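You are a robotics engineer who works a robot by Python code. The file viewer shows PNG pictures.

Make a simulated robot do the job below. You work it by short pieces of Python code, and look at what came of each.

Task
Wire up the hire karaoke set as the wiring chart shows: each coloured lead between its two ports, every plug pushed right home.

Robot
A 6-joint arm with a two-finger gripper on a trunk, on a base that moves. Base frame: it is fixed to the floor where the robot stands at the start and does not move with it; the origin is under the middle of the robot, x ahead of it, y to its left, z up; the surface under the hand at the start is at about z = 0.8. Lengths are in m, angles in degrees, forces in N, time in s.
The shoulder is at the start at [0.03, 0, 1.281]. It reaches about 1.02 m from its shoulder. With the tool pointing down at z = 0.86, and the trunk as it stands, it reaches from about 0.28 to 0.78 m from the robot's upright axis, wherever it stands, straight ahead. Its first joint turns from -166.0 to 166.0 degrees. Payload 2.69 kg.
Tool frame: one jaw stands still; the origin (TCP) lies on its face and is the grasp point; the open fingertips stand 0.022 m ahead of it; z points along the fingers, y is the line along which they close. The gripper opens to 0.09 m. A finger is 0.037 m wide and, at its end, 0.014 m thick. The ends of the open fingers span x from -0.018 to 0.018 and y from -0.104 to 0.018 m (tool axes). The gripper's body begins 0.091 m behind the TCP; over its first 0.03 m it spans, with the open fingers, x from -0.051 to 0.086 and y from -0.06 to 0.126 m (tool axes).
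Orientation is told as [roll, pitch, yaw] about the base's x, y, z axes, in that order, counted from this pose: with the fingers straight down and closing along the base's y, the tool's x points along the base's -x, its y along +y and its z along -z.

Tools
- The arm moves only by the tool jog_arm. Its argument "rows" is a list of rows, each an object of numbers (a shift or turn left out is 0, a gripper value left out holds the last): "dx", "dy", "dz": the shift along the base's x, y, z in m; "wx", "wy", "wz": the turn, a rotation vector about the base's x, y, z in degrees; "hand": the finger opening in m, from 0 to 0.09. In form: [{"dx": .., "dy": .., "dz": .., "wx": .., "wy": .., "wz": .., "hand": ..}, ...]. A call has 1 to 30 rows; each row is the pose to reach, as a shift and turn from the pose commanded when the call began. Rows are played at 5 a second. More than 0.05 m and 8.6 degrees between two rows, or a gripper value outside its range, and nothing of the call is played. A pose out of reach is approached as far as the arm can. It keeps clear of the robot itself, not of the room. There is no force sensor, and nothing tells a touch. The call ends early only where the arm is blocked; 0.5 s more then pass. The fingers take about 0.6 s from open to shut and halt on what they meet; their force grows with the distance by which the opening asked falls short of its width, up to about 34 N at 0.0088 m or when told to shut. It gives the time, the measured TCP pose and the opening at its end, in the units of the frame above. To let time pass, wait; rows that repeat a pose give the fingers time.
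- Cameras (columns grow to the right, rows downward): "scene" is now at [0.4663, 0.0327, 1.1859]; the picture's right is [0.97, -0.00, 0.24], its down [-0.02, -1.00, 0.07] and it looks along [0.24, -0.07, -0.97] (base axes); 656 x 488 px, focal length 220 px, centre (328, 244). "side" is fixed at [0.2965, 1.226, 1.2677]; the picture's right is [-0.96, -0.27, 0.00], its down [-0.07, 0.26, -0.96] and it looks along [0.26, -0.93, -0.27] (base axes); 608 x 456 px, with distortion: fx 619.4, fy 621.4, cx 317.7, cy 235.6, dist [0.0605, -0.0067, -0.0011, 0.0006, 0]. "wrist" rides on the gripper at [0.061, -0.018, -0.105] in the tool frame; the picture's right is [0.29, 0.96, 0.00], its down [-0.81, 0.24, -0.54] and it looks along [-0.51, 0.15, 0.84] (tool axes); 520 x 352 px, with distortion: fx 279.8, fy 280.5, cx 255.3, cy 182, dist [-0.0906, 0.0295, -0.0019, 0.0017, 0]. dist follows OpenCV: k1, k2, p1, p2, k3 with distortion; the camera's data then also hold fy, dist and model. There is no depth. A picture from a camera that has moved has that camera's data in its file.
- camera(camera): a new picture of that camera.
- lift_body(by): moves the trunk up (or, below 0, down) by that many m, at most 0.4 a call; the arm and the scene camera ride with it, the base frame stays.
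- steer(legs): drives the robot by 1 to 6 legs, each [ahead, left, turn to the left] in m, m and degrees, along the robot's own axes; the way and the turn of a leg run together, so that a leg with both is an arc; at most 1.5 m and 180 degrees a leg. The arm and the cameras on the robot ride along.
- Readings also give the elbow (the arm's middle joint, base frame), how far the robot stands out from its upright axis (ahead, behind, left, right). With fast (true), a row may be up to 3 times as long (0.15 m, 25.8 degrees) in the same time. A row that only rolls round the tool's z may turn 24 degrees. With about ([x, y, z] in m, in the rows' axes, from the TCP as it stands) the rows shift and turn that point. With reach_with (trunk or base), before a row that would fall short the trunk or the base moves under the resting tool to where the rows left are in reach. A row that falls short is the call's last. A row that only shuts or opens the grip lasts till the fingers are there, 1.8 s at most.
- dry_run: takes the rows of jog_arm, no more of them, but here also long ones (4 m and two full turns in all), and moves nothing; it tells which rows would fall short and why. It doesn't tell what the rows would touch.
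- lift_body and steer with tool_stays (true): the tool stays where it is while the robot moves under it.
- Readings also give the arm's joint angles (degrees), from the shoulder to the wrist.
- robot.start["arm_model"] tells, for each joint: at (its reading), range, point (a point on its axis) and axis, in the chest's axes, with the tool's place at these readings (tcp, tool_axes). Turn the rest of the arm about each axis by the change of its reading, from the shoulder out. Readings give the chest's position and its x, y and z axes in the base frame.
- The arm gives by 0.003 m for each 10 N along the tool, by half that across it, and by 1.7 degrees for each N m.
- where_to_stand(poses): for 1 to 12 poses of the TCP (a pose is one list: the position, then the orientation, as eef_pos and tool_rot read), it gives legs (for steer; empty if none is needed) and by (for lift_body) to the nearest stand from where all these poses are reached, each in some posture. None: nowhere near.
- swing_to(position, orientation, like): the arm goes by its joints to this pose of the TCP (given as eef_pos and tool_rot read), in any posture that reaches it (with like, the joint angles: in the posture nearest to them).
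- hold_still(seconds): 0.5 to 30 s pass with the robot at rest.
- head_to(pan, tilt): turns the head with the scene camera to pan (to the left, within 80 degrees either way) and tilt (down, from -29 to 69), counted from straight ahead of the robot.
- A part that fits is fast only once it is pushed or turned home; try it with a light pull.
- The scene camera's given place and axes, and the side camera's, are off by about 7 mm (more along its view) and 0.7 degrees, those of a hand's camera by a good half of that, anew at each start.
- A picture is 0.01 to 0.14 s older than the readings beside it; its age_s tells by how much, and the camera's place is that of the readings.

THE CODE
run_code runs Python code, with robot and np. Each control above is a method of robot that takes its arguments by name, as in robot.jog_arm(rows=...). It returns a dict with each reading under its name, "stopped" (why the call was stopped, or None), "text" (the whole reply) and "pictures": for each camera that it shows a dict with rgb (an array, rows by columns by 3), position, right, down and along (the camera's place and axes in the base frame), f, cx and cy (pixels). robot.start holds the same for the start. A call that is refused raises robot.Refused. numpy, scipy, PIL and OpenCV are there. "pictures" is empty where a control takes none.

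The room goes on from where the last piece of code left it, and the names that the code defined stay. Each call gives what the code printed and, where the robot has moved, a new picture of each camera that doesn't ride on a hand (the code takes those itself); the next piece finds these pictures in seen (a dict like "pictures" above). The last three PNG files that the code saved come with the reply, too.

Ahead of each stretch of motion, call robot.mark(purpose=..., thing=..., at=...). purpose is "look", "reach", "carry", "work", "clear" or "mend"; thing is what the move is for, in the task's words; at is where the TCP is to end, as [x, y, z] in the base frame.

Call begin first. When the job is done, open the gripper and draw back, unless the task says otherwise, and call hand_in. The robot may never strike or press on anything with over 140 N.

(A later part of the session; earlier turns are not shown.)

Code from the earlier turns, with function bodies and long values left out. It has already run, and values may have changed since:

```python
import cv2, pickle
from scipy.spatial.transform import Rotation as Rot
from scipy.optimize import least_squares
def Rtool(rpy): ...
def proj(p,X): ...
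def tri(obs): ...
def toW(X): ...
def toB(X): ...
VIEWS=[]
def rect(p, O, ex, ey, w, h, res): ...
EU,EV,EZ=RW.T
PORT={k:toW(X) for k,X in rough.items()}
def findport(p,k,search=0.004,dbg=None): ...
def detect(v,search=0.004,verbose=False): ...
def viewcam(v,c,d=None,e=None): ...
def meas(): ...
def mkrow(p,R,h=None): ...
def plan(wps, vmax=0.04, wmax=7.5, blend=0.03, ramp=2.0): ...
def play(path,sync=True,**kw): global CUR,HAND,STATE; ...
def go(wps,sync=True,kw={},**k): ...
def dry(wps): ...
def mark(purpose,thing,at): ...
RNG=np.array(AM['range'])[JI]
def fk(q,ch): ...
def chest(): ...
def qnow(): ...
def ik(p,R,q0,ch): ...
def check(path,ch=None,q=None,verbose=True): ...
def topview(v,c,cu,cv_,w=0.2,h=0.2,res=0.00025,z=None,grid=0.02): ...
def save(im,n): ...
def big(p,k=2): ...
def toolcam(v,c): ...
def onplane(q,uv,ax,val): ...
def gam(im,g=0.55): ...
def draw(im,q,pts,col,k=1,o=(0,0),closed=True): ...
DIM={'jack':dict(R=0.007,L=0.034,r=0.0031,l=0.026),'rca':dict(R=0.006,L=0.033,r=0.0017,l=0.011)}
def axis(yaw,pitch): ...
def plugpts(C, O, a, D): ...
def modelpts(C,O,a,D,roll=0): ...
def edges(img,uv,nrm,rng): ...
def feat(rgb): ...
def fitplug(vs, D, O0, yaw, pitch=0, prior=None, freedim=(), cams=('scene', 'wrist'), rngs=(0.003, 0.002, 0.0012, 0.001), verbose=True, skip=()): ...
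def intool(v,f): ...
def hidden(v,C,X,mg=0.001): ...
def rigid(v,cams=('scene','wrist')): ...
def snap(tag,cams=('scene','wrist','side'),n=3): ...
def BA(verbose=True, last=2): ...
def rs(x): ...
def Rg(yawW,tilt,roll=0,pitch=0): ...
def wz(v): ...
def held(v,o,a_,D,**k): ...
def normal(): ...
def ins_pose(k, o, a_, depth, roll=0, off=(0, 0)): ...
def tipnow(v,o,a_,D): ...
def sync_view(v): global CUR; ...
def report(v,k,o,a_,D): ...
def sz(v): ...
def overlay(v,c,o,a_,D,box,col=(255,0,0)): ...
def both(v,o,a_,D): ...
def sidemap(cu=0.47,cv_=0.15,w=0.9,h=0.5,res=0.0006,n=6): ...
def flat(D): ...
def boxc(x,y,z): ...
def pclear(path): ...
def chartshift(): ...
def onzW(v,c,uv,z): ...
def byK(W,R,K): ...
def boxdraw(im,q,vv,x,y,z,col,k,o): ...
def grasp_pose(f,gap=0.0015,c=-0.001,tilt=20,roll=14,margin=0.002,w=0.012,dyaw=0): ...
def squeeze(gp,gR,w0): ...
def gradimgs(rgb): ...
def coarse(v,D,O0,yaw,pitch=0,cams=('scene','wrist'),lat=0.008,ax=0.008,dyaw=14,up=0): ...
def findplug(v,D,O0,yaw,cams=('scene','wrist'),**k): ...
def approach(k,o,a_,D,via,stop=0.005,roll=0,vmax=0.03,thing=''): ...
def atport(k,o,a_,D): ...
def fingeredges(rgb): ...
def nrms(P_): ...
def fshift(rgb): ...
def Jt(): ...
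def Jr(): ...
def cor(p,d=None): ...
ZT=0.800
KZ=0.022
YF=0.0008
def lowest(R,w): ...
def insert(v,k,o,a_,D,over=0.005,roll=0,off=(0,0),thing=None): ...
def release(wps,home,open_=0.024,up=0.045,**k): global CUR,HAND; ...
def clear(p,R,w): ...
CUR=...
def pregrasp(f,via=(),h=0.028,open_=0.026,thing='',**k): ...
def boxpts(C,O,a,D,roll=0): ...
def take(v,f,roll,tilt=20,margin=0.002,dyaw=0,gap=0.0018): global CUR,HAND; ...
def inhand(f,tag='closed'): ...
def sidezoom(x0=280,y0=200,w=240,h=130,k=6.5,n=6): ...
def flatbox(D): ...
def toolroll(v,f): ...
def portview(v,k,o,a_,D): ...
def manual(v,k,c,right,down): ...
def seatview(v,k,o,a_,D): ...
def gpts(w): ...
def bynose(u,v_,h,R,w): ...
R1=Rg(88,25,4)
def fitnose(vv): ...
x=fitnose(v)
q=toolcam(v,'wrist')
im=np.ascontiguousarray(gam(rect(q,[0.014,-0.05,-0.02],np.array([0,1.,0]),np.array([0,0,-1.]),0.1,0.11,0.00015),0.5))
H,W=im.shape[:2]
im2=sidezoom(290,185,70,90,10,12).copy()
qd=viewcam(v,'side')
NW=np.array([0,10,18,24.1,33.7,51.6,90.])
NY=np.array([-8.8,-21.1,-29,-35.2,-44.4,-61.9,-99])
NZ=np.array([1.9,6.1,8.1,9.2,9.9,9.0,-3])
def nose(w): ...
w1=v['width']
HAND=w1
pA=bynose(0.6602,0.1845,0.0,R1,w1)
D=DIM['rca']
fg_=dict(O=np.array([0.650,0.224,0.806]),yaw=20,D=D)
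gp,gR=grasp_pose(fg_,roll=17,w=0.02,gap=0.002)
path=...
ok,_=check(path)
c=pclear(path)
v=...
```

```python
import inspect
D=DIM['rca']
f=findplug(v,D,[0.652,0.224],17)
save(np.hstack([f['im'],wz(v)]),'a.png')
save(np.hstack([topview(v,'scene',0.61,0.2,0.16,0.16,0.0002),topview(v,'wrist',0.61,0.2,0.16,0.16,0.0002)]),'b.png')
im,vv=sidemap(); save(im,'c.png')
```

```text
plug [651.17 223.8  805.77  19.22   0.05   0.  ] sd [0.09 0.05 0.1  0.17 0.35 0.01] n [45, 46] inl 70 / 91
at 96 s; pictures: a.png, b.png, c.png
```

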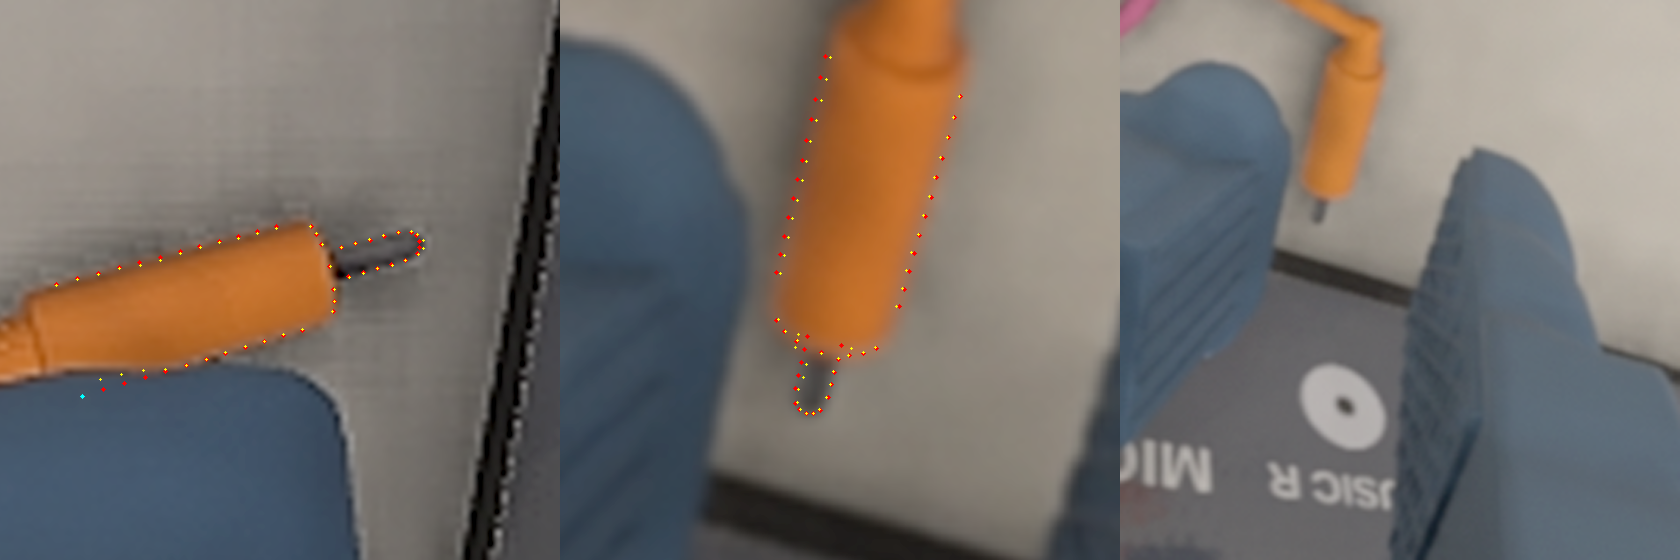

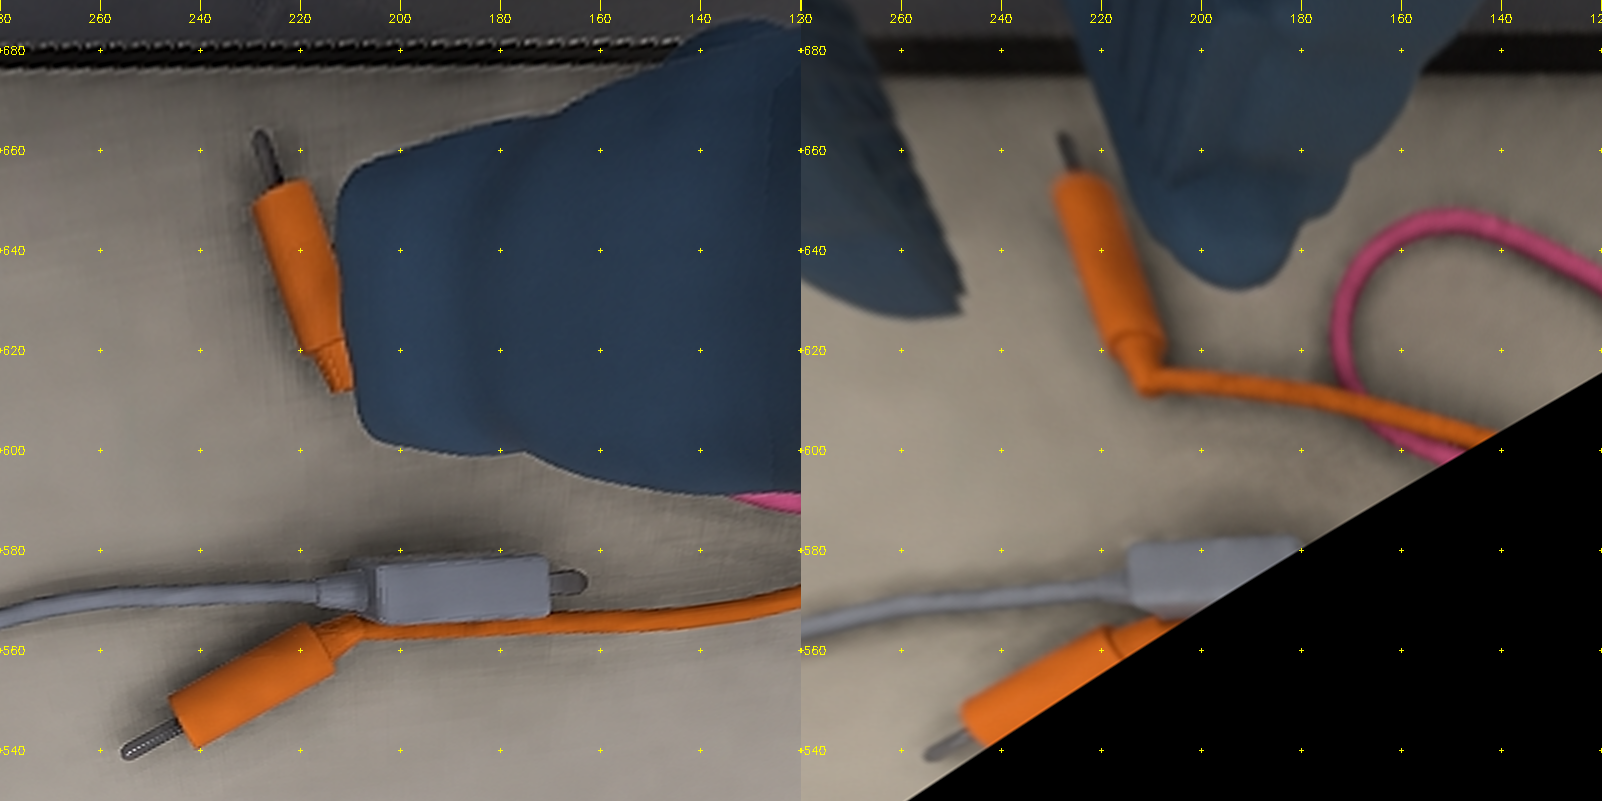

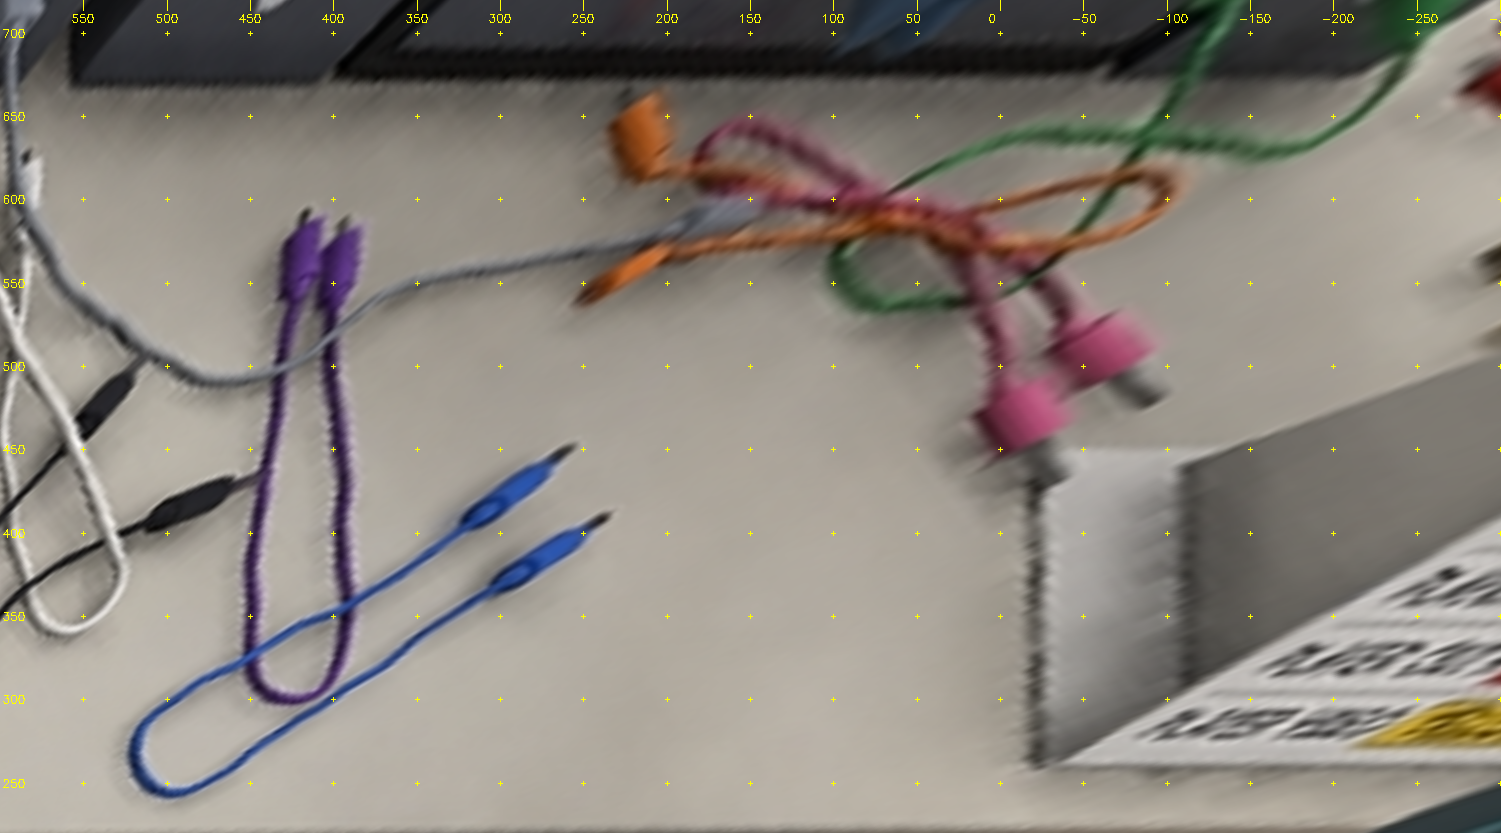

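```python
ff=fitplug(v,D,f['O'],f['yaw'],prior=flat(D),freedim=('R','L','l'),rngs=(0.0015,0.001,0.001))
for roll in (17,19):
  for margin in (0.002,0.0005):
    for w in (0.017,0.008):
        p,R=grasp_pose(f,gap=0.0003,c=-0.0014,roll=roll,w=0.008,margin=margin); yn,zn=nose(w)
        print(roll,margin,w,'nose',(toW(p+R@[0.0128,yn,zn])*1e3).round(1),'low',(np.array(lowest(R,w))+p[2]-ZT).round(4),clear(p,R,w))
print(NW,NY,NZ,YF,KZ)
save(ff['im'],'a.png')
```

```text
plug [651.25 223.85 805.84  18.95  -0.16  -0.     5.73  30.99  13.55] sd [0.1  0.05 0.1  0.16 0.38 0.01 0.04 3.   0.19] n [46, 46] inl 82 / 92
17 0.002 0.017 nose [625.6 190.6 804.2] low [-0.0014 -0.0055] (19, 110)
17 0.002 0.008 nose [622.1 198.1 809.2] low [-0.0014 -0.0005] (22, 110)
17 0.0005 0.017 nose [627.  191.1 804.2] low [-0.0014 -0.0055] (18, 110)
17 0.0005 0.008 nose [623.5 198.6 809.2] low [-0.0014 -0.0005] (21, 110)
19 0.002 0.017 nose [625.6 190.7 803.1] low [-0.0014 -0.0066] (19, 108)
19 0.002 0.008 nose [622.1 198.1 808.4] low [-0.0014 -0.0013] (22, 108)
19 0.0005 0.017 nose [627.  191.2 803.1] low [-0.0014 -0.0066] (17, 109)
19 0.0005 0.008 nose [623.5 198.6 808.4] low [-0.0014 -0.0013] (21, 109)
[ 0.  10.  18.  24.1 33.7 51.6 90. ] [ -8.8 -21.1 -29.  -35.2 -44.4 -61.9 -99. ] [ 1.9  6.1  8.1  9.2  9.9  9.  -3. ] 0.0008 0.022
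at 96 s; pictures: a.png
```

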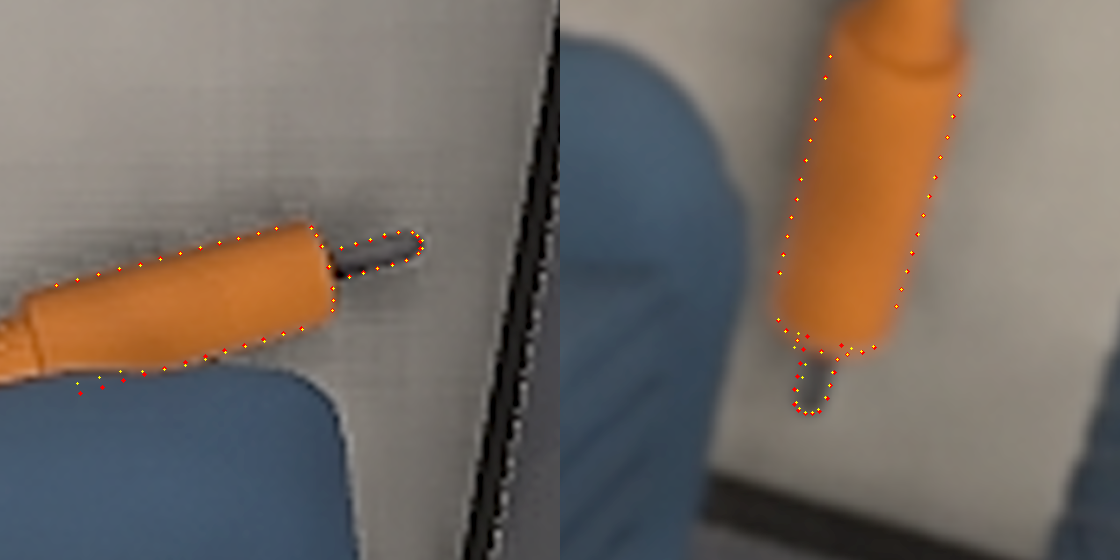

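```python
DIM['rca']['R']=0.0058; D=DIM['rca']
f=fitplug(v,D,ff['O'],ff['yaw'],prior=flat(D),rngs=(0.001,0.001))
v,f2,o,a_=take(v,f,roll=18,margin=0.0015)
save(np.hstack([sz(v),wz(v)]),'b.png')
```

```text
plug [651.24 223.84 805.82  18.98  -0.18   0.  ] sd [0.09 0.05 0.1  0.16 0.33 0.01] n [46, 46] inl 81 / 92
t 99.0 W [0.6253 0.2158 0.8245] err mm [-2.2  0.3  1.1] deg [-0.  -0.2  0. ] width 0.0 j [30.9, 35.5, 0.0, 102.3, 41.6, 39.2, -57.2]
plug [651.58 227.94 809.88  23.    -1.05   0.  ] sd [2.16 1.3  3.44 1.38 2.2  0.01] n [22, 0] inl 22 / 22
 in tool [-21.   -1.6  24. ] tilt 22.4 yaw 3.4 tip [-33.5  -0.8  29.2] rear [ 7.6 -3.4 12.2]
at 99 s; pictures: scene, side, a.png, b.png
```

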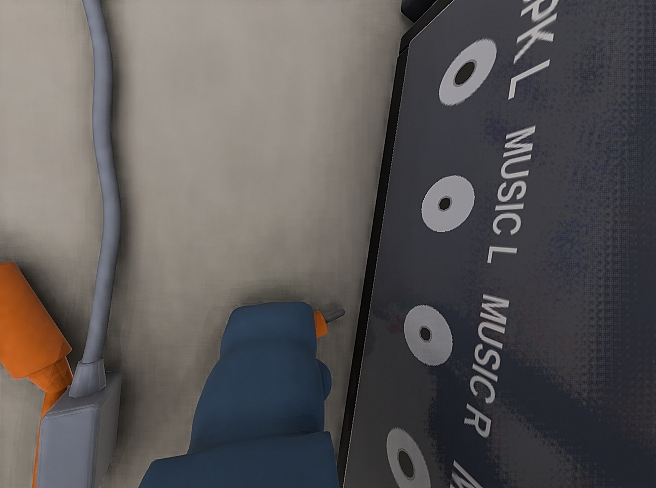

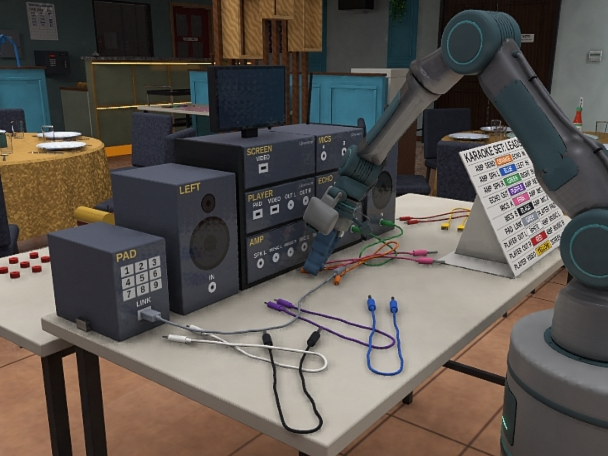

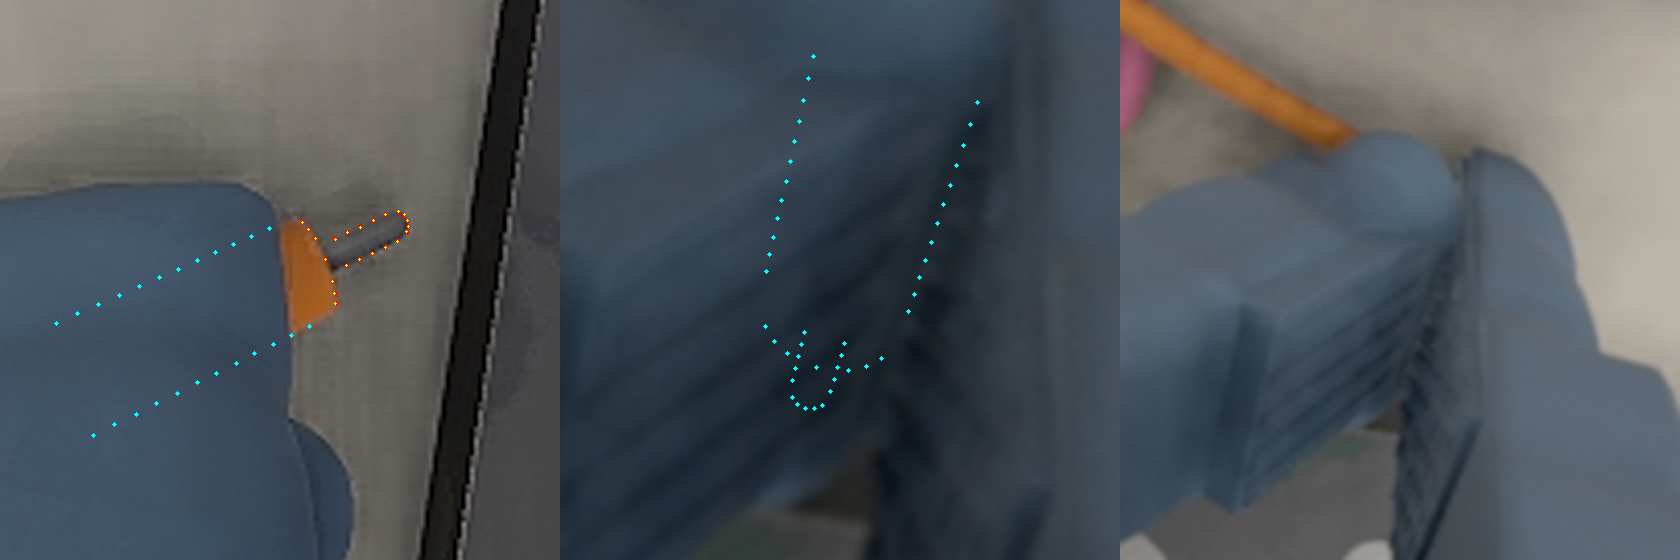

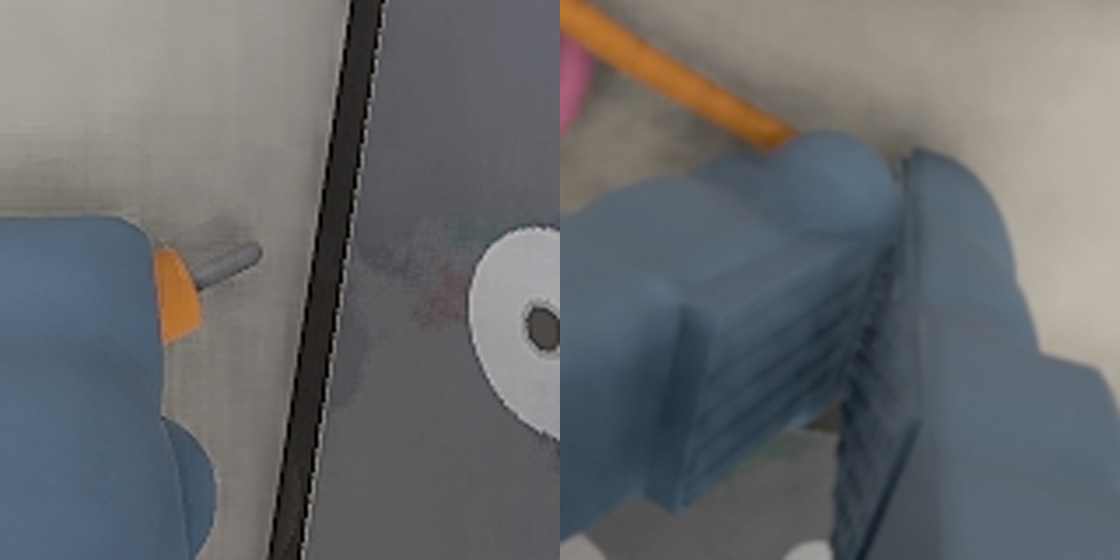

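```python
def gripmodel(D,tilt,roll,margin,du=0,pen=0.0005):
    f0=dict(O=np.array([0.5,0.2,ZT+D['R']]),yaw=0,pitch=0,D=D); Rr=D['R']
    for w in np.arange(0.016,-1e-6,-0.0001):
        p,R=grasp_pose(f0,gap=-pen*0.6,c=0,tilt=tilt,roll=roll,margin=margin+du,w=w)
        a=axis(0,0); O=toB(f0['O']); yn,zn=nose(w); xs=np.linspace(-0.0128,0.0128,60)
        C=p+np.c_[xs,np.full(60,yn),np.full(60,zn)]@R.T; s=(C-O)@a; rad=C-O-np.outer(s,a); rn=np.linalg.norm(rad,axis=1)
        Q=O+np.outer(np.clip(s,-D['L'],0),a)+rad/rn[:,None]*np.minimum(rn,Rr)[:,None]; d=np.linalg.norm(C-Q,axis=1); i=d.argmin()
        if d[i]<0.0097-pen:
            nn=(Q[i]-C[i])/d[i]; return round(w*1e3,1),round(np.degrees(np.arccos(nn@R[:,1]))),(((O-a*D['L'])-p)@R*1e3).round(1),((np.array(lowest(R,w))+p[2]-ZT)*1e3).round(1)
    return None
print('jack',gripmodel(DIM['jack'],20,14,0.002))
print('failed',gripmodel(DIM['rca'],20,18,0.0015,0.0022))
for t,rolls in((20,(20,23)),(35,(16,19)),(40,(14,17)),(45,(12,15)),(50,(10,13))):
    for r in rolls:
        print(t,r,[gripmodel(DIM['rca'],t,r,m) for m in(0.0005,0.0025)])
print(RNG, qnow())
for t in(20,35,40,45,50):
    f0=dict(f,yaw=21); p,R=grasp_pose(f0,tilt=t,roll=14); q,e=ik(p,R,qnow(),chest()); X=gpts(0.01)@R.T+p
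    print(t,q.round(),e<1e-3,'cam low',round((X[-44:-36,2].min()-ZT)*1e3),clear(p,R,0.01))
    o0=np.array([-0.0245,-0.005,0.025]); a0=np.array([-np.cos(np.radians(t)),0,np.sin(np.radians(t))])
    for k in('SEND','EIN','EOUT','MUSL'):
        print('   ',k,[ik(*ins_pose(k,o0,a0,0,r),qnow(),chest())[0].round()[3:].tolist() for r in(-15,0,15)])
```

```text
jack (np.float64(9.2), 33, array([11.3, -6.2, 14.2]), array([0. , 1.3]))
failed None
20 20 [(np.float64(4.8), 49, array([12.6, -4.7, 14.8]), array([0. , 2.2])), (np.float64(3.5), 56, array([10.7, -4.7, 15.5]), array([0. , 3.2]))]
20 23 [(np.float64(5.4), 45, array([12.4, -4.7, 14.4]), array([0. , 0.6])), (np.float64(4.4), 51, array([10.6, -4.7, 15. ]), array([0. , 1.5]))]
35 16 [(np.float64(5.3), 47, array([14.9, -4.7, 14. ]), array([0. , 2.1])), (np.float64(2.9), 61, array([13.3, -4.7, 15.1]), array([0. , 3.7]))]
35 19 [(np.float64(5.7), 44, array([14.7, -4.7, 13.6]), array([0. , 0.7])), (np.float64(3.9), 56, array([13. , -4.7, 14.8]), array([0., 2.]))]
40 14 [(np.float64(5.9), 42, array([15.7, -4.7, 13.2]), array([0. , 1.8])), (np.float64(4.0), 56, array([14.2, -4.7, 14.5]), array([0. , 2.9]))]
40 17 [(np.float64(6.3), 40, array([15.5, -4.7, 12.9]), array([0. , 0.4])), (np.float64(4.6), 52, array([14. , -4.7, 14.2]), array([0. , 1.5]))]
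45 12 [(np.float64(6.6), 36, array([16.5, -4.7, 12.1]), array([0. , 1.3])), (np.float64(5.3), 48, array([15.1, -4.7, 13.5]), array([0., 2.]))]
45 15 [(np.float64(6.9), 34, array([16.3, -4.7, 11.8]), array([0., 0.])), (np.float64(5.7), 46, array([14.9, -4.7, 13.3]), array([0. , 0.8]))]
50 10 [(np.float64(7.3), 30, array([17.3, -4.7, 10.7]), array([0. , 0.8])), (np.float64(6.5), 39, array([16. , -4.7, 12.2]), array([0. , 1.2]))]
50 13 [(np.float64(7.3), 30, array([17.2, -4.7, 10.6]), array([0.3, 0. ])), (np.float64(6.7), 37, array([15.7, -4.7, 12. ]), array([0., 0.]))]
[[-164.  164.]
 [ -84.  118.]
 [   2.  147.]
 [-164.  164.]
 [-115.  115.]
 [-172.  172.]] [ 30.9  35.5 102.3  41.6  39.2 -57.2]
20 [ 29.  35. 102.  37.  37. -55.] True cam low 73 (21, 118)
    SEND [[-27.0, 27.0, 13.0], [9.0, 29.0, -20.0], [33.0, 39.0, -41.0]]
    EIN [[-17.0, 39.0, 0.0], [7.0, 43.0, -20.0], [26.0, 52.0, -33.0]]
    EOUT [[-13.0, 38.0, -10.0], [10.0, 46.0, -28.0], [26.0, 57.0, -38.0]]
    MUSL [[-34.0, 35.0, 37.0], [-6.0, 28.0, 13.0], [30.0, 28.0, -20.0]]
35 [ 32.  33. 113.  75.  29. -93.] True cam low 45 (24, 93)
    SEND [[-95.0, 7.0, 80.0], [63.0, 9.0, -74.0], [71.0, 25.0, -78.0]]
    EIN [[-23.0, 15.0, 4.0], [27.0, 22.0, -39.0], [48.0, 34.0, -54.0]]
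    EOUT [[-4.0, 15.0, -20.0], [32.0, 26.0, -50.0], [47.0, 39.0, -57.0]]
    MUSL [[-76.0, 21.0, 80.0], [-61.0, 6.0, 69.0], [90.0, 10.0, -79.0]]
40 [  33.   33.  116.   89.   30. -108.] True cam low 34 (25, 87)
    SEND [[31.0, -10.0, -47.0], [113.0, 10.0, -125.0], [90.0, 24.0, -97.0]]
    EIN [[-31.0, 7.0, 12.0], [45.0, 16.0, -57.0], [61.0, 30.0, -66.0]]
    EOUT [[14.0, 7.0, -39.0], [48.0, 21.0, -66.0], [58.0, 35.0, -68.0]]
    MUSL [[-99.0, 21.0, 102.0], [48.0, -8.0, -40.0], [133.0, 12.0, -121.0]]
45 [  33.   33.  119.  103.   33. -121.] True cam low 24 (26, 84)
    SEND [[191.0, 18.0, -208.0], [139.0, 17.0, -151.0], [109.0, 26.0, -116.0]]
    EIN [[32.0, -2.0, -52.0], [77.0, 13.0, -89.0], [77.0, 27.0, -82.0]]
    EOUT [[96.0, 5.0, -121.0], [71.0, 19.0, -89.0], [71.0, 33.0, -81.0]]
    MUSL [[61.0, -24.0, -58.0], [206.0, 16.0, -199.0], [156.0, 19.0, -143.0]]
50 [  34.   34.  121.  113.   37. -132.] True cam low 14 (27, 82)
    SEND [[182.0, 26.0, -201.0], [149.0, 24.0, -162.0], [124.0, 31.0, -131.0]]
    EIN [[173.0, 10.0, -194.0], [110.0, 15.0, -123.0], [95.0, 27.0, -100.0]]
    EOUT [[137.0, 11.0, -163.0], [95.0, 20.0, -113.0], [85.0, 32.0, -95.0]]
    MUSL [[46.0, -30.0, -44.0], [199.0, 24.0, -191.0], [167.0, 26.0, -154.0]]
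at 99 s; pictures: none, as the robot has not moved
```

```python
TR,RR=47,13
f0=dict(f,O=np.array([0.6516,0.2265,ZT+0.0058]),yaw=22.0)
gp,gR=grasp_pose(f0,tilt=TR,roll=RR,margin=0.0,w=0.022)
p0,R0=CUR
mark("mend","orange lead's first plug",gp)
pre=[(p0+EZ*0.001,R0,0.007),(p0+EZ*0.006,R0,0.015)]
c0,h0=list(CUR),HAND; CUR=[p0+EZ*0.006,R0]; HAND=0.015
path=pre+plan([(p0+EZ*0.022,R0,0.022),(gp+EZ*0.024-EU*0.004,gR,0.022)],vmax=0.03,blend=0.012); CUR,HAND=c0,h0
ok,_=check(path); c=pclear(path)
if ok and c.min()>3:
    play(path+[path[-1]]); v=snap('oApre2'); detect(v,0.003); BA(False)
    f=findplug(v,D,f0['O'],22,lat=0.006,ax=0.005,dyaw=10); save(np.hstack([f['im'],wz(v)]),'a.png')
```

```text
OK rows 8 err 0.0000 min [  31.   30.  101.   40.   31. -121.] max [ 33.  36. 120. 102.  41. -55.] step [ 1.  2.  6. 20.  5. 21.]
  clear of panel, chart (mm) [17 86] at rows [3 6] of 8
t 101.1 W [0.6218 0.2175 0.8543] err mm [-0.   0.5 -0.8] deg [ 22.7 -14.3   3.8] width 0.0218 j [33.4, 29.1, 0.0, 121.0, 103.3, 33.1, -122.4]
plug [660.07 226.65 805.86  35.72   0.28   0.  ] sd [0.85 0.53 0.28 0.51 0.64 0.01] n [0, 38] inl 15 / 38
at 101 s; pictures: scene, side, a.png
```

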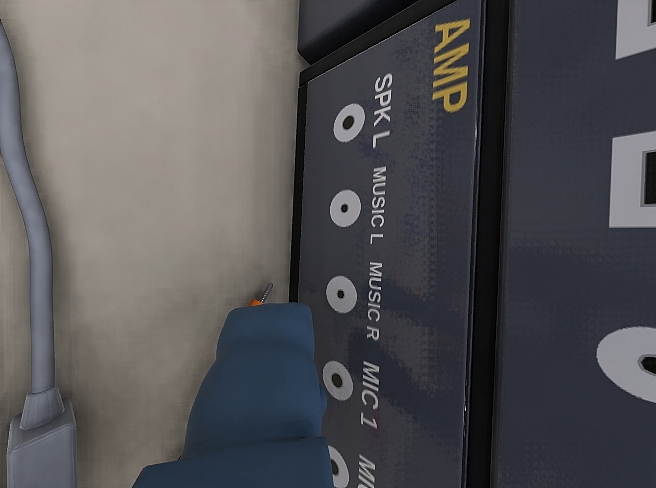

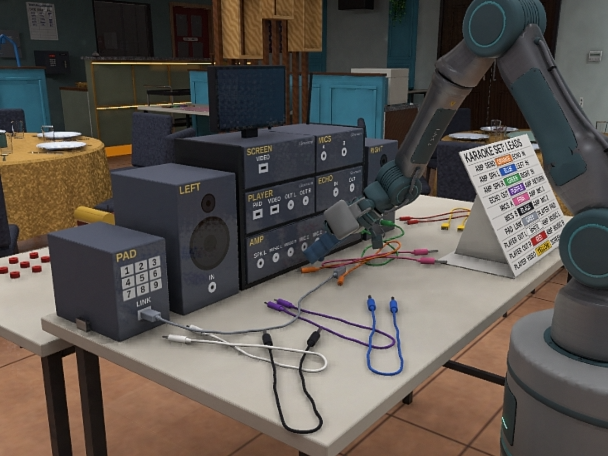

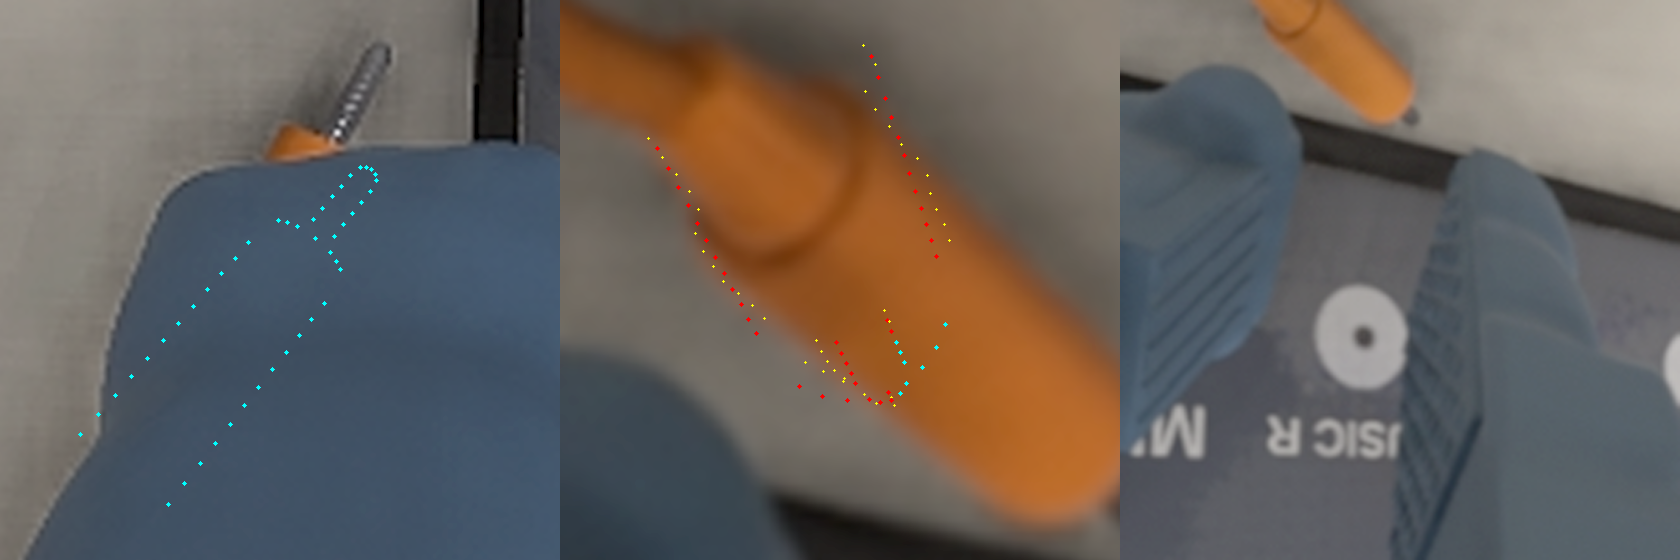

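```python
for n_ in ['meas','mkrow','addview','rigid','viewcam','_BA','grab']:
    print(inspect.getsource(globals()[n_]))
import types,builtins
used=set()
def names_of(co):
    s=set(co.co_names)
    for c_ in co.co_consts:
        if isinstance(c_,types.CodeType): s|=names_of(c_)
    return s
for n_,fn in list(globals().items()):
    if isinstance(fn,types.FunctionType) and fn.__globals__ is globals(): used|=names_of(fn.__code__)
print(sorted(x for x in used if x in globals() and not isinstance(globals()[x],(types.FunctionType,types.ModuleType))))
```

```text
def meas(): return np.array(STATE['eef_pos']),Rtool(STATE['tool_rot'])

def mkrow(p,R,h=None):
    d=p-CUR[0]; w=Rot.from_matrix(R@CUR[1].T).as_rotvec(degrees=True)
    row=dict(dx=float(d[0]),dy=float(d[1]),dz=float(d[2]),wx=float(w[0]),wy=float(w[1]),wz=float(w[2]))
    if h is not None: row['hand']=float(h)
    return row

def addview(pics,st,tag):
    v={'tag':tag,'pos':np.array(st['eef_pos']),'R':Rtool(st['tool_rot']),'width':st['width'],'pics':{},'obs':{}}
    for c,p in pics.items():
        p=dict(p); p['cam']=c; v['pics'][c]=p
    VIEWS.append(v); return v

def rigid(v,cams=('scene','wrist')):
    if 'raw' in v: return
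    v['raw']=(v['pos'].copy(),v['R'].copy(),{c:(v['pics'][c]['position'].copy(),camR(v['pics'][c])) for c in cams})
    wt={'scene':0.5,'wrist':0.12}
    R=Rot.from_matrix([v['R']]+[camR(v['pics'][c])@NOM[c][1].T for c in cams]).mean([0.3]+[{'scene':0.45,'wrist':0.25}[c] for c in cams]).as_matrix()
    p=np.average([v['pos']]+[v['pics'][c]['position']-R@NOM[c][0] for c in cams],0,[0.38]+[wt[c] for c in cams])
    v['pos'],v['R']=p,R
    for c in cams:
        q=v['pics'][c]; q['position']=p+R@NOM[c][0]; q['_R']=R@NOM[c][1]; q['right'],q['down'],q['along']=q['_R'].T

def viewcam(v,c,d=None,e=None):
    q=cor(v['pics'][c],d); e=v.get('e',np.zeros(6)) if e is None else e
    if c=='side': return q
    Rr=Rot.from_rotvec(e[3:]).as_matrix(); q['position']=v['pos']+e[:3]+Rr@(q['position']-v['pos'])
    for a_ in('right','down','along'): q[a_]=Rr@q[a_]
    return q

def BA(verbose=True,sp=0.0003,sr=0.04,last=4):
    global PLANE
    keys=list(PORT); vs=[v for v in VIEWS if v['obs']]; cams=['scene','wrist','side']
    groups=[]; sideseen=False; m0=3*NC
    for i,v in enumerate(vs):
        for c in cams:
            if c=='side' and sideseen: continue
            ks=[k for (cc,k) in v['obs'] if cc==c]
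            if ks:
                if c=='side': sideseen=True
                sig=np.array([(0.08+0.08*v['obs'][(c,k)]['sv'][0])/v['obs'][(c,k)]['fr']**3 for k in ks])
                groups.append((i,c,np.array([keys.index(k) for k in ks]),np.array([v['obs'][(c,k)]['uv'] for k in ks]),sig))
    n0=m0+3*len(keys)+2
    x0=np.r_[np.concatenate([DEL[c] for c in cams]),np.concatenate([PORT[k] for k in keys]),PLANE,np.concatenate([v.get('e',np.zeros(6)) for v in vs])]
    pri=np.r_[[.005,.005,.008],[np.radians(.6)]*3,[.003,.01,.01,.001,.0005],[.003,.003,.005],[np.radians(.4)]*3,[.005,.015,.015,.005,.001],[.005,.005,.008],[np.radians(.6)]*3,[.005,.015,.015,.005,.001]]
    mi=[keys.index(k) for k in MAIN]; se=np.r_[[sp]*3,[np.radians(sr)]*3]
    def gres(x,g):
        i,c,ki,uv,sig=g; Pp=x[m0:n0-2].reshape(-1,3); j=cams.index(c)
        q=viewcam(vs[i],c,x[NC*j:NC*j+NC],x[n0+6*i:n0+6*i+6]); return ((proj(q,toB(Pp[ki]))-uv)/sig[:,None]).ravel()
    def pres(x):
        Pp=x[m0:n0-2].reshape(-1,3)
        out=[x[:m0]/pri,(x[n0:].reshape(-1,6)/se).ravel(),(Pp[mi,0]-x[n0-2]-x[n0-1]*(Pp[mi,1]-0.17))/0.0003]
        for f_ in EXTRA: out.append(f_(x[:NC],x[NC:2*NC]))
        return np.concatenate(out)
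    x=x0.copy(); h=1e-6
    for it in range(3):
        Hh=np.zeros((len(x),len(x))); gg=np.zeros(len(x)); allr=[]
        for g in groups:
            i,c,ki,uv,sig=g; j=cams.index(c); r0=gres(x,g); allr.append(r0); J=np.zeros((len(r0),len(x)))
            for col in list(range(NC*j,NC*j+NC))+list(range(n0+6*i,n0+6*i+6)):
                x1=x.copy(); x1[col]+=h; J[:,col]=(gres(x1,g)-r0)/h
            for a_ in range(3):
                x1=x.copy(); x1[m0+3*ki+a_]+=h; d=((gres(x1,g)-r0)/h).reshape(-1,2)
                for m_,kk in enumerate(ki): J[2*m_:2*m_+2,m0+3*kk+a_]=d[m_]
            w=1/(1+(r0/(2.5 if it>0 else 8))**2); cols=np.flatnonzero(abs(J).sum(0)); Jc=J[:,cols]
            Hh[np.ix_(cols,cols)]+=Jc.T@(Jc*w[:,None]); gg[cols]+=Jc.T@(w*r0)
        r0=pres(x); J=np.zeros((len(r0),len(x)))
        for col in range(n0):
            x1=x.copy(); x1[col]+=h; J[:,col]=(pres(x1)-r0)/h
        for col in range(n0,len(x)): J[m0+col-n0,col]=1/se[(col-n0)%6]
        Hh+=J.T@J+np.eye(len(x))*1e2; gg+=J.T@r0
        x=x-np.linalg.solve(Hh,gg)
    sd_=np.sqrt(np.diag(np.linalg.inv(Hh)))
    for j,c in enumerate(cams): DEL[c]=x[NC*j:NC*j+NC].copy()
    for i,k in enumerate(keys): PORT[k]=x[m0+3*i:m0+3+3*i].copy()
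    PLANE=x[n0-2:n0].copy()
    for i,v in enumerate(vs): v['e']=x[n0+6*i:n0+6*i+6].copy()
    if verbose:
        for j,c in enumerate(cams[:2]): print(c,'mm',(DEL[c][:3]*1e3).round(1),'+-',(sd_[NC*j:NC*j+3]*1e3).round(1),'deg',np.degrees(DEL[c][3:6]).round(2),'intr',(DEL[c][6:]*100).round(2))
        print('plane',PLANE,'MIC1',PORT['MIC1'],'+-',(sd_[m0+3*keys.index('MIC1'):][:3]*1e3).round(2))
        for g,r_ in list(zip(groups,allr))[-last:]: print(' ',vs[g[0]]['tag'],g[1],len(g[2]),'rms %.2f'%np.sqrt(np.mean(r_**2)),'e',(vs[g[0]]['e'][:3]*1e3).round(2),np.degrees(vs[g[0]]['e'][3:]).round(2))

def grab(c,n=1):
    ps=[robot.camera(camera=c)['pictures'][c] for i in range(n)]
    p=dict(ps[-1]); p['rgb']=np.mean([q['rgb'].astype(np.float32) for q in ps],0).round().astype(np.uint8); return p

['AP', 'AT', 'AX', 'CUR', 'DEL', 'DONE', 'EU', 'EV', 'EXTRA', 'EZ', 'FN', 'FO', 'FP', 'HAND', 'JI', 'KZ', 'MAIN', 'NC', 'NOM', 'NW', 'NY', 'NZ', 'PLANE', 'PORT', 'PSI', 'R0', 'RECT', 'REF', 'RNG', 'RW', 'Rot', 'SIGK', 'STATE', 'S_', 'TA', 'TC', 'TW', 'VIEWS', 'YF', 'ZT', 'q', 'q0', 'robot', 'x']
at 101 s; pictures: none, as the robot has not moved
```

```python
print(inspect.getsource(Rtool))
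for n_,fn in list(globals().items()):
    if isinstance(fn,types.FunctionType) and fn.__globals__ is globals():
        s_=names_of(fn.__code__)&{'q','q0','x','R0','S_','TA','TC','TW','RW'}
        if s_: print(n_,s_)
R0=np.diag([-1.,1,-1])
bad=VIEWS.pop(); print(bad['tag'],list(bad['obs']))
CUR=list(meas()); print(toW(Rot.from_matrix(CUR[1]@gR.T).as_rotvec(degrees=True)).round(2))
v=snap('oApre2'); detect(v,0.003); BA(True,last=3); print(PORT['SEND'],PORT['MIC1'])
save(np.hstack([topview(v,'scene',0.64,0.22,0.12,0.12,0.00015),topview(v,'wrist',0.64,0.22,0.12,0.12,0.00015)]),'b.png')
```

```text
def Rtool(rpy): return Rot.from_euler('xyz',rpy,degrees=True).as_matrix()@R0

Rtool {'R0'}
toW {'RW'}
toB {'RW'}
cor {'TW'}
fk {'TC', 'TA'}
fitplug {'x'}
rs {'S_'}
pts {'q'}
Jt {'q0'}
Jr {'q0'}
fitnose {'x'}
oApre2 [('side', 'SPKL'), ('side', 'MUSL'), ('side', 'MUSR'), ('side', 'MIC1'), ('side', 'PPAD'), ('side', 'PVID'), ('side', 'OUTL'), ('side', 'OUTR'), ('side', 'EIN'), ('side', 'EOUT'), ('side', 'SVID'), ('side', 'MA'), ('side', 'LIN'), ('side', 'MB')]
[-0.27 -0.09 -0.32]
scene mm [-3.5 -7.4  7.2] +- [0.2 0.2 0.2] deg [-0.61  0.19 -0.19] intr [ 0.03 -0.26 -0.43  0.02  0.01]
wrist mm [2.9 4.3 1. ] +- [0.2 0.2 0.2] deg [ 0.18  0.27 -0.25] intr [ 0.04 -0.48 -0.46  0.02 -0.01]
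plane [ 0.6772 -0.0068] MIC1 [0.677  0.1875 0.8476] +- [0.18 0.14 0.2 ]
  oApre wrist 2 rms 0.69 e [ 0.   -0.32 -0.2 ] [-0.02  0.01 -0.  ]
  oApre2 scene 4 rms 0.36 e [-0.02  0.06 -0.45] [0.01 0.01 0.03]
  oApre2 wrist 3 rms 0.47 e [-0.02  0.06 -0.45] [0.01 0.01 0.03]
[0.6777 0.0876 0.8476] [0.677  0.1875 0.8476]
at 101 s; pictures: b.png
```

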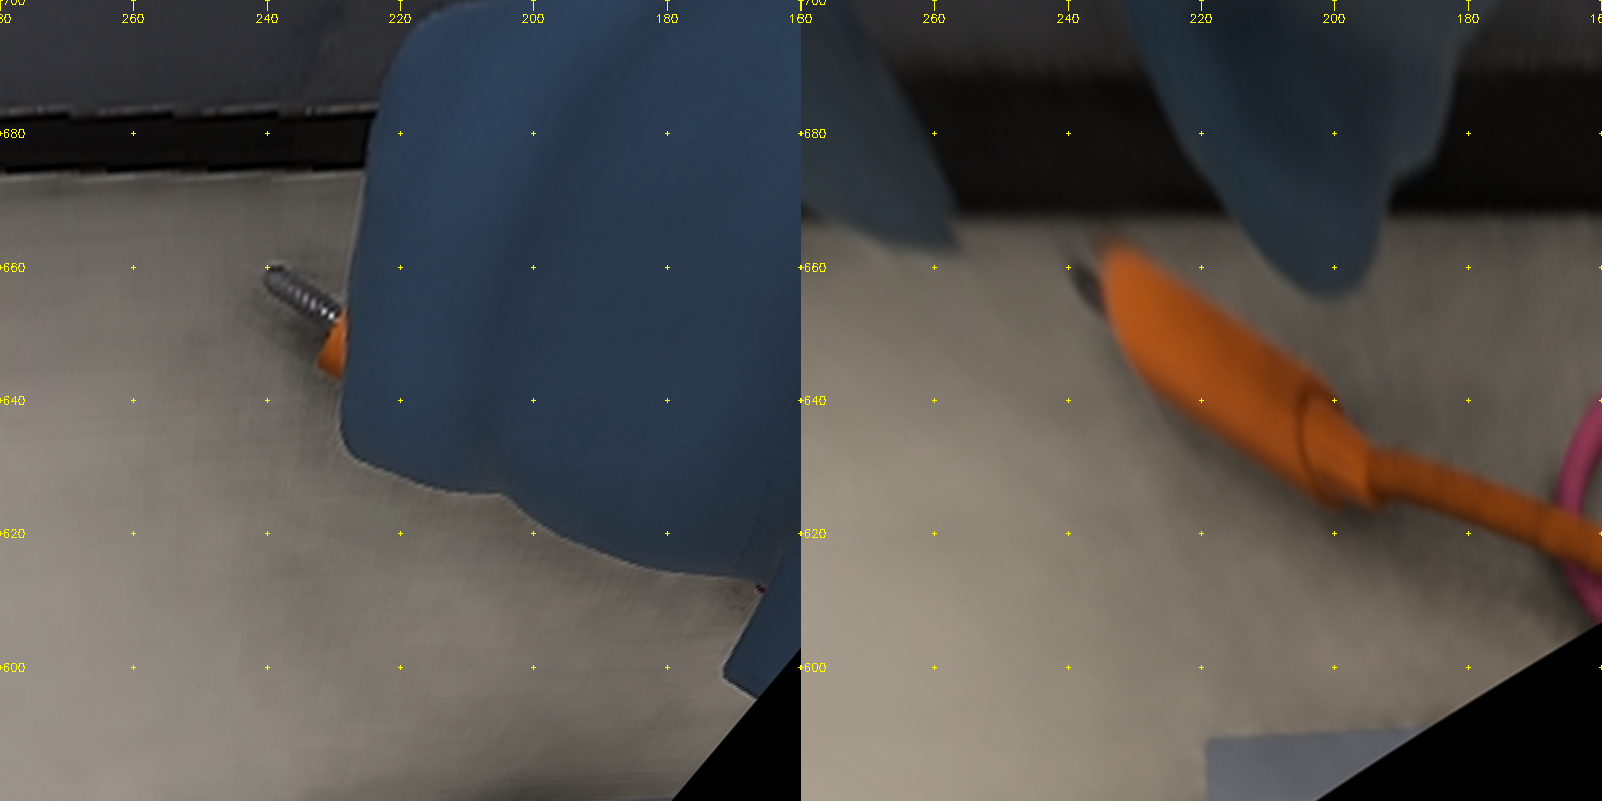

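```python
f=findplug(v,D,[0.652,0.229],55,lat=0.004,ax=0.004,dyaw=8); save(np.hstack([f['im'],wz(v)]),'a.png')
for dy in(0,-8,-15,-22):
    for tt,rr in((47,13),(50,11)):
        gp,gR=grasp_pose(f,tilt=tt,roll=rr,margin=0.0,w=0.008,dyaw=dy,gap=0.0003); qq,e_=ik(gp,gR,qnow(),chest())
        X=toW(gpts(0.017)@gR.T+gp); i=X[:,0].argmax()
        print(dy,tt,clear(gp,gR,0.017),clear(gp,gR,0.008),(gpts(0.017)[i]*1e3).round(),qq.round(),'cam',X[-44:-36].min(0).round(3),X[-44:-36].max(0).round(3))
```

```text
plug [652.69 228.6  805.75  56.44  -0.17   0.  ] sd [0.11 0.06 0.09 0.37 0.38 0.01] n [24, 45] inl 63 / 69
0 47 (-1, 90) (6, 90) [-15. -45. -12.] [  39.   43.   98.   64.   56. -114.] cam [0.551 0.05  0.818] [0.617 0.119 0.881]
0 50 (1, 87) (7, 87) [-15. -45. -12.] [  40.   43.  100.   68.   56. -120.] cam [0.548 0.05  0.813] [0.614 0.119 0.874]
-8 47 (3, 92) (9, 92) [-13. -38.   8.] [  39.   41.  103.   71.   51. -115.] cam [0.533 0.059 0.818] [0.602 0.128 0.881]
-8 50 (3, 86) (11, 86) [-13. -38.   8.] [  39.   41.  105.   76.   50. -122.] cam [0.53  0.059 0.813] [0.599 0.129 0.874]
-15 47 (5, 85) (12, 85) [-13. -38.   8.] [  38.   39.  108.   78.   46. -116.] cam [0.52  0.068 0.818] [0.589 0.137 0.881]
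-15 50 (5, 81) (13, 81) [-13. -38.   8.] [  38.   39.  110.   84.   46. -124.] cam [0.516 0.07  0.813] [0.586 0.138 0.874]
-22 47 (6, 81) (13, 81) [-22. -28.   8.] [  37.   37.  111.   86.   41. -118.] cam [0.507 0.081 0.818] [0.577 0.147 0.881]
-22 50 (7, 77) (14, 77) [-22. -28.   8.] [  37.   37.  114.   94.   42. -127.] cam [0.504 0.082 0.813] [0.574 0.149 0.874]
at 101 s; pictures: a.png
```

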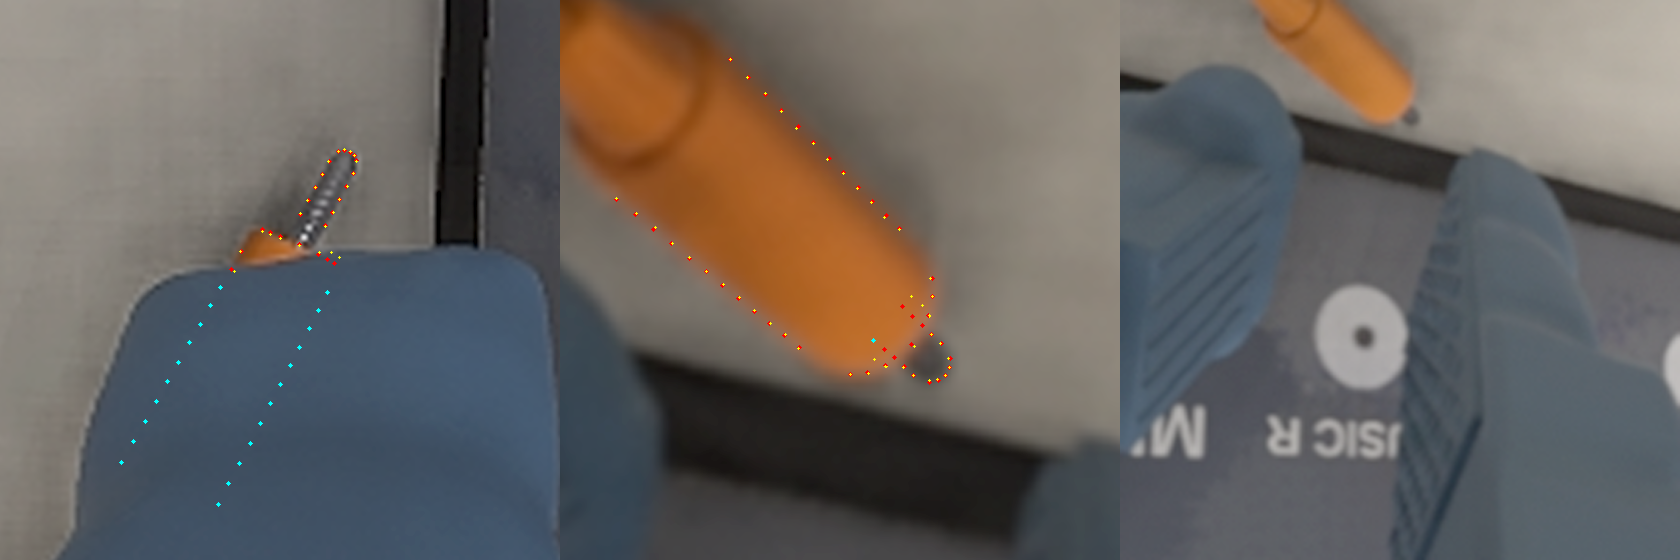

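```python
def take(v,f,roll,tilt=20,margin=0.002,dyaw=0,gap=0.0018,cz=-0.0014):
    global CUR,HAND
    D=f['D']; wd=D['W'] if 'W' in D else 2*D['R']; wf=wd-(0.0015 if 'W' in D else 0.004); w1=wd+0.005; w0=wd+0.001
    sync_view(v)
    p1,R=grasp_pose(f,gap=gap,c=0.0015,roll=roll,tilt=tilt,w=w1,margin=margin,dyaw=dyaw); p2,_=grasp_pose(f,gap=0.0003,c=cz,roll=roll,tilt=tilt,w=wf,margin=margin,dyaw=dyaw)
    if HAND-w1<0.004: w1=HAND
    hh=min(0.013,max(0.004,CUR[0][2]-p1[2]-0.004))
    path=plan([(p1+EZ*hh,R,w1),(p1,R,w1)],vmax=0.02,ramp=1.5,blend=0.004); pclear(path)
    play(path,sync=True)
    play([((p1+p2)/2,R,w0),(p2,R,w0)]+squeeze(p2,R,w0)[1:],sync=False); return inhand(f)
gp,gR=grasp_pose(f,tilt=48,roll=12.5,margin=0.0,w=0.008,dyaw=-9); mark("reach","orange lead's first plug",gp)
v,f2,o,a_=take(v,f,roll=12.5,tilt=48,margin=0.0,dyaw=-9,gap=0.003)
save(np.hstack([sz(v),wz(v)]),'b.png')
```

```text
clear of panel, chart (mm) [ 4 70] at rows [4 2] of 6
t 102.6 W [0.6341 0.2071 0.8325] err mm [-1.2 -0.5  1. ] deg [-0.1  0.1  0.3] width 0.0167 j [38.8, 38.9, 0.0, 105.9, 73.0, 50.0, -116.8]
t 104.7 W [0.6364 0.2072 0.8256] err mm [0.1 0.5 0.7] deg [ 0.5 -0.   0.3] width 0.0079 j [38.9, 40.1, 0.0, 105.3, 73.8, 50.3, -117.7]
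plug [654.56 227.57 806.29  43.92   7.6    0.  ] sd [0.15 0.18 0.17 0.85 0.94 0.01] n [6, 24] inl 14 / 30
 in tool [-3.9 -4.  33. ] tilt 40.1 yaw -2.0 tip [-14.3  -4.4  41.7] rear [19.8 -2.9 13. ]
at 105 s; pictures: scene, side, a.png, b.png
```

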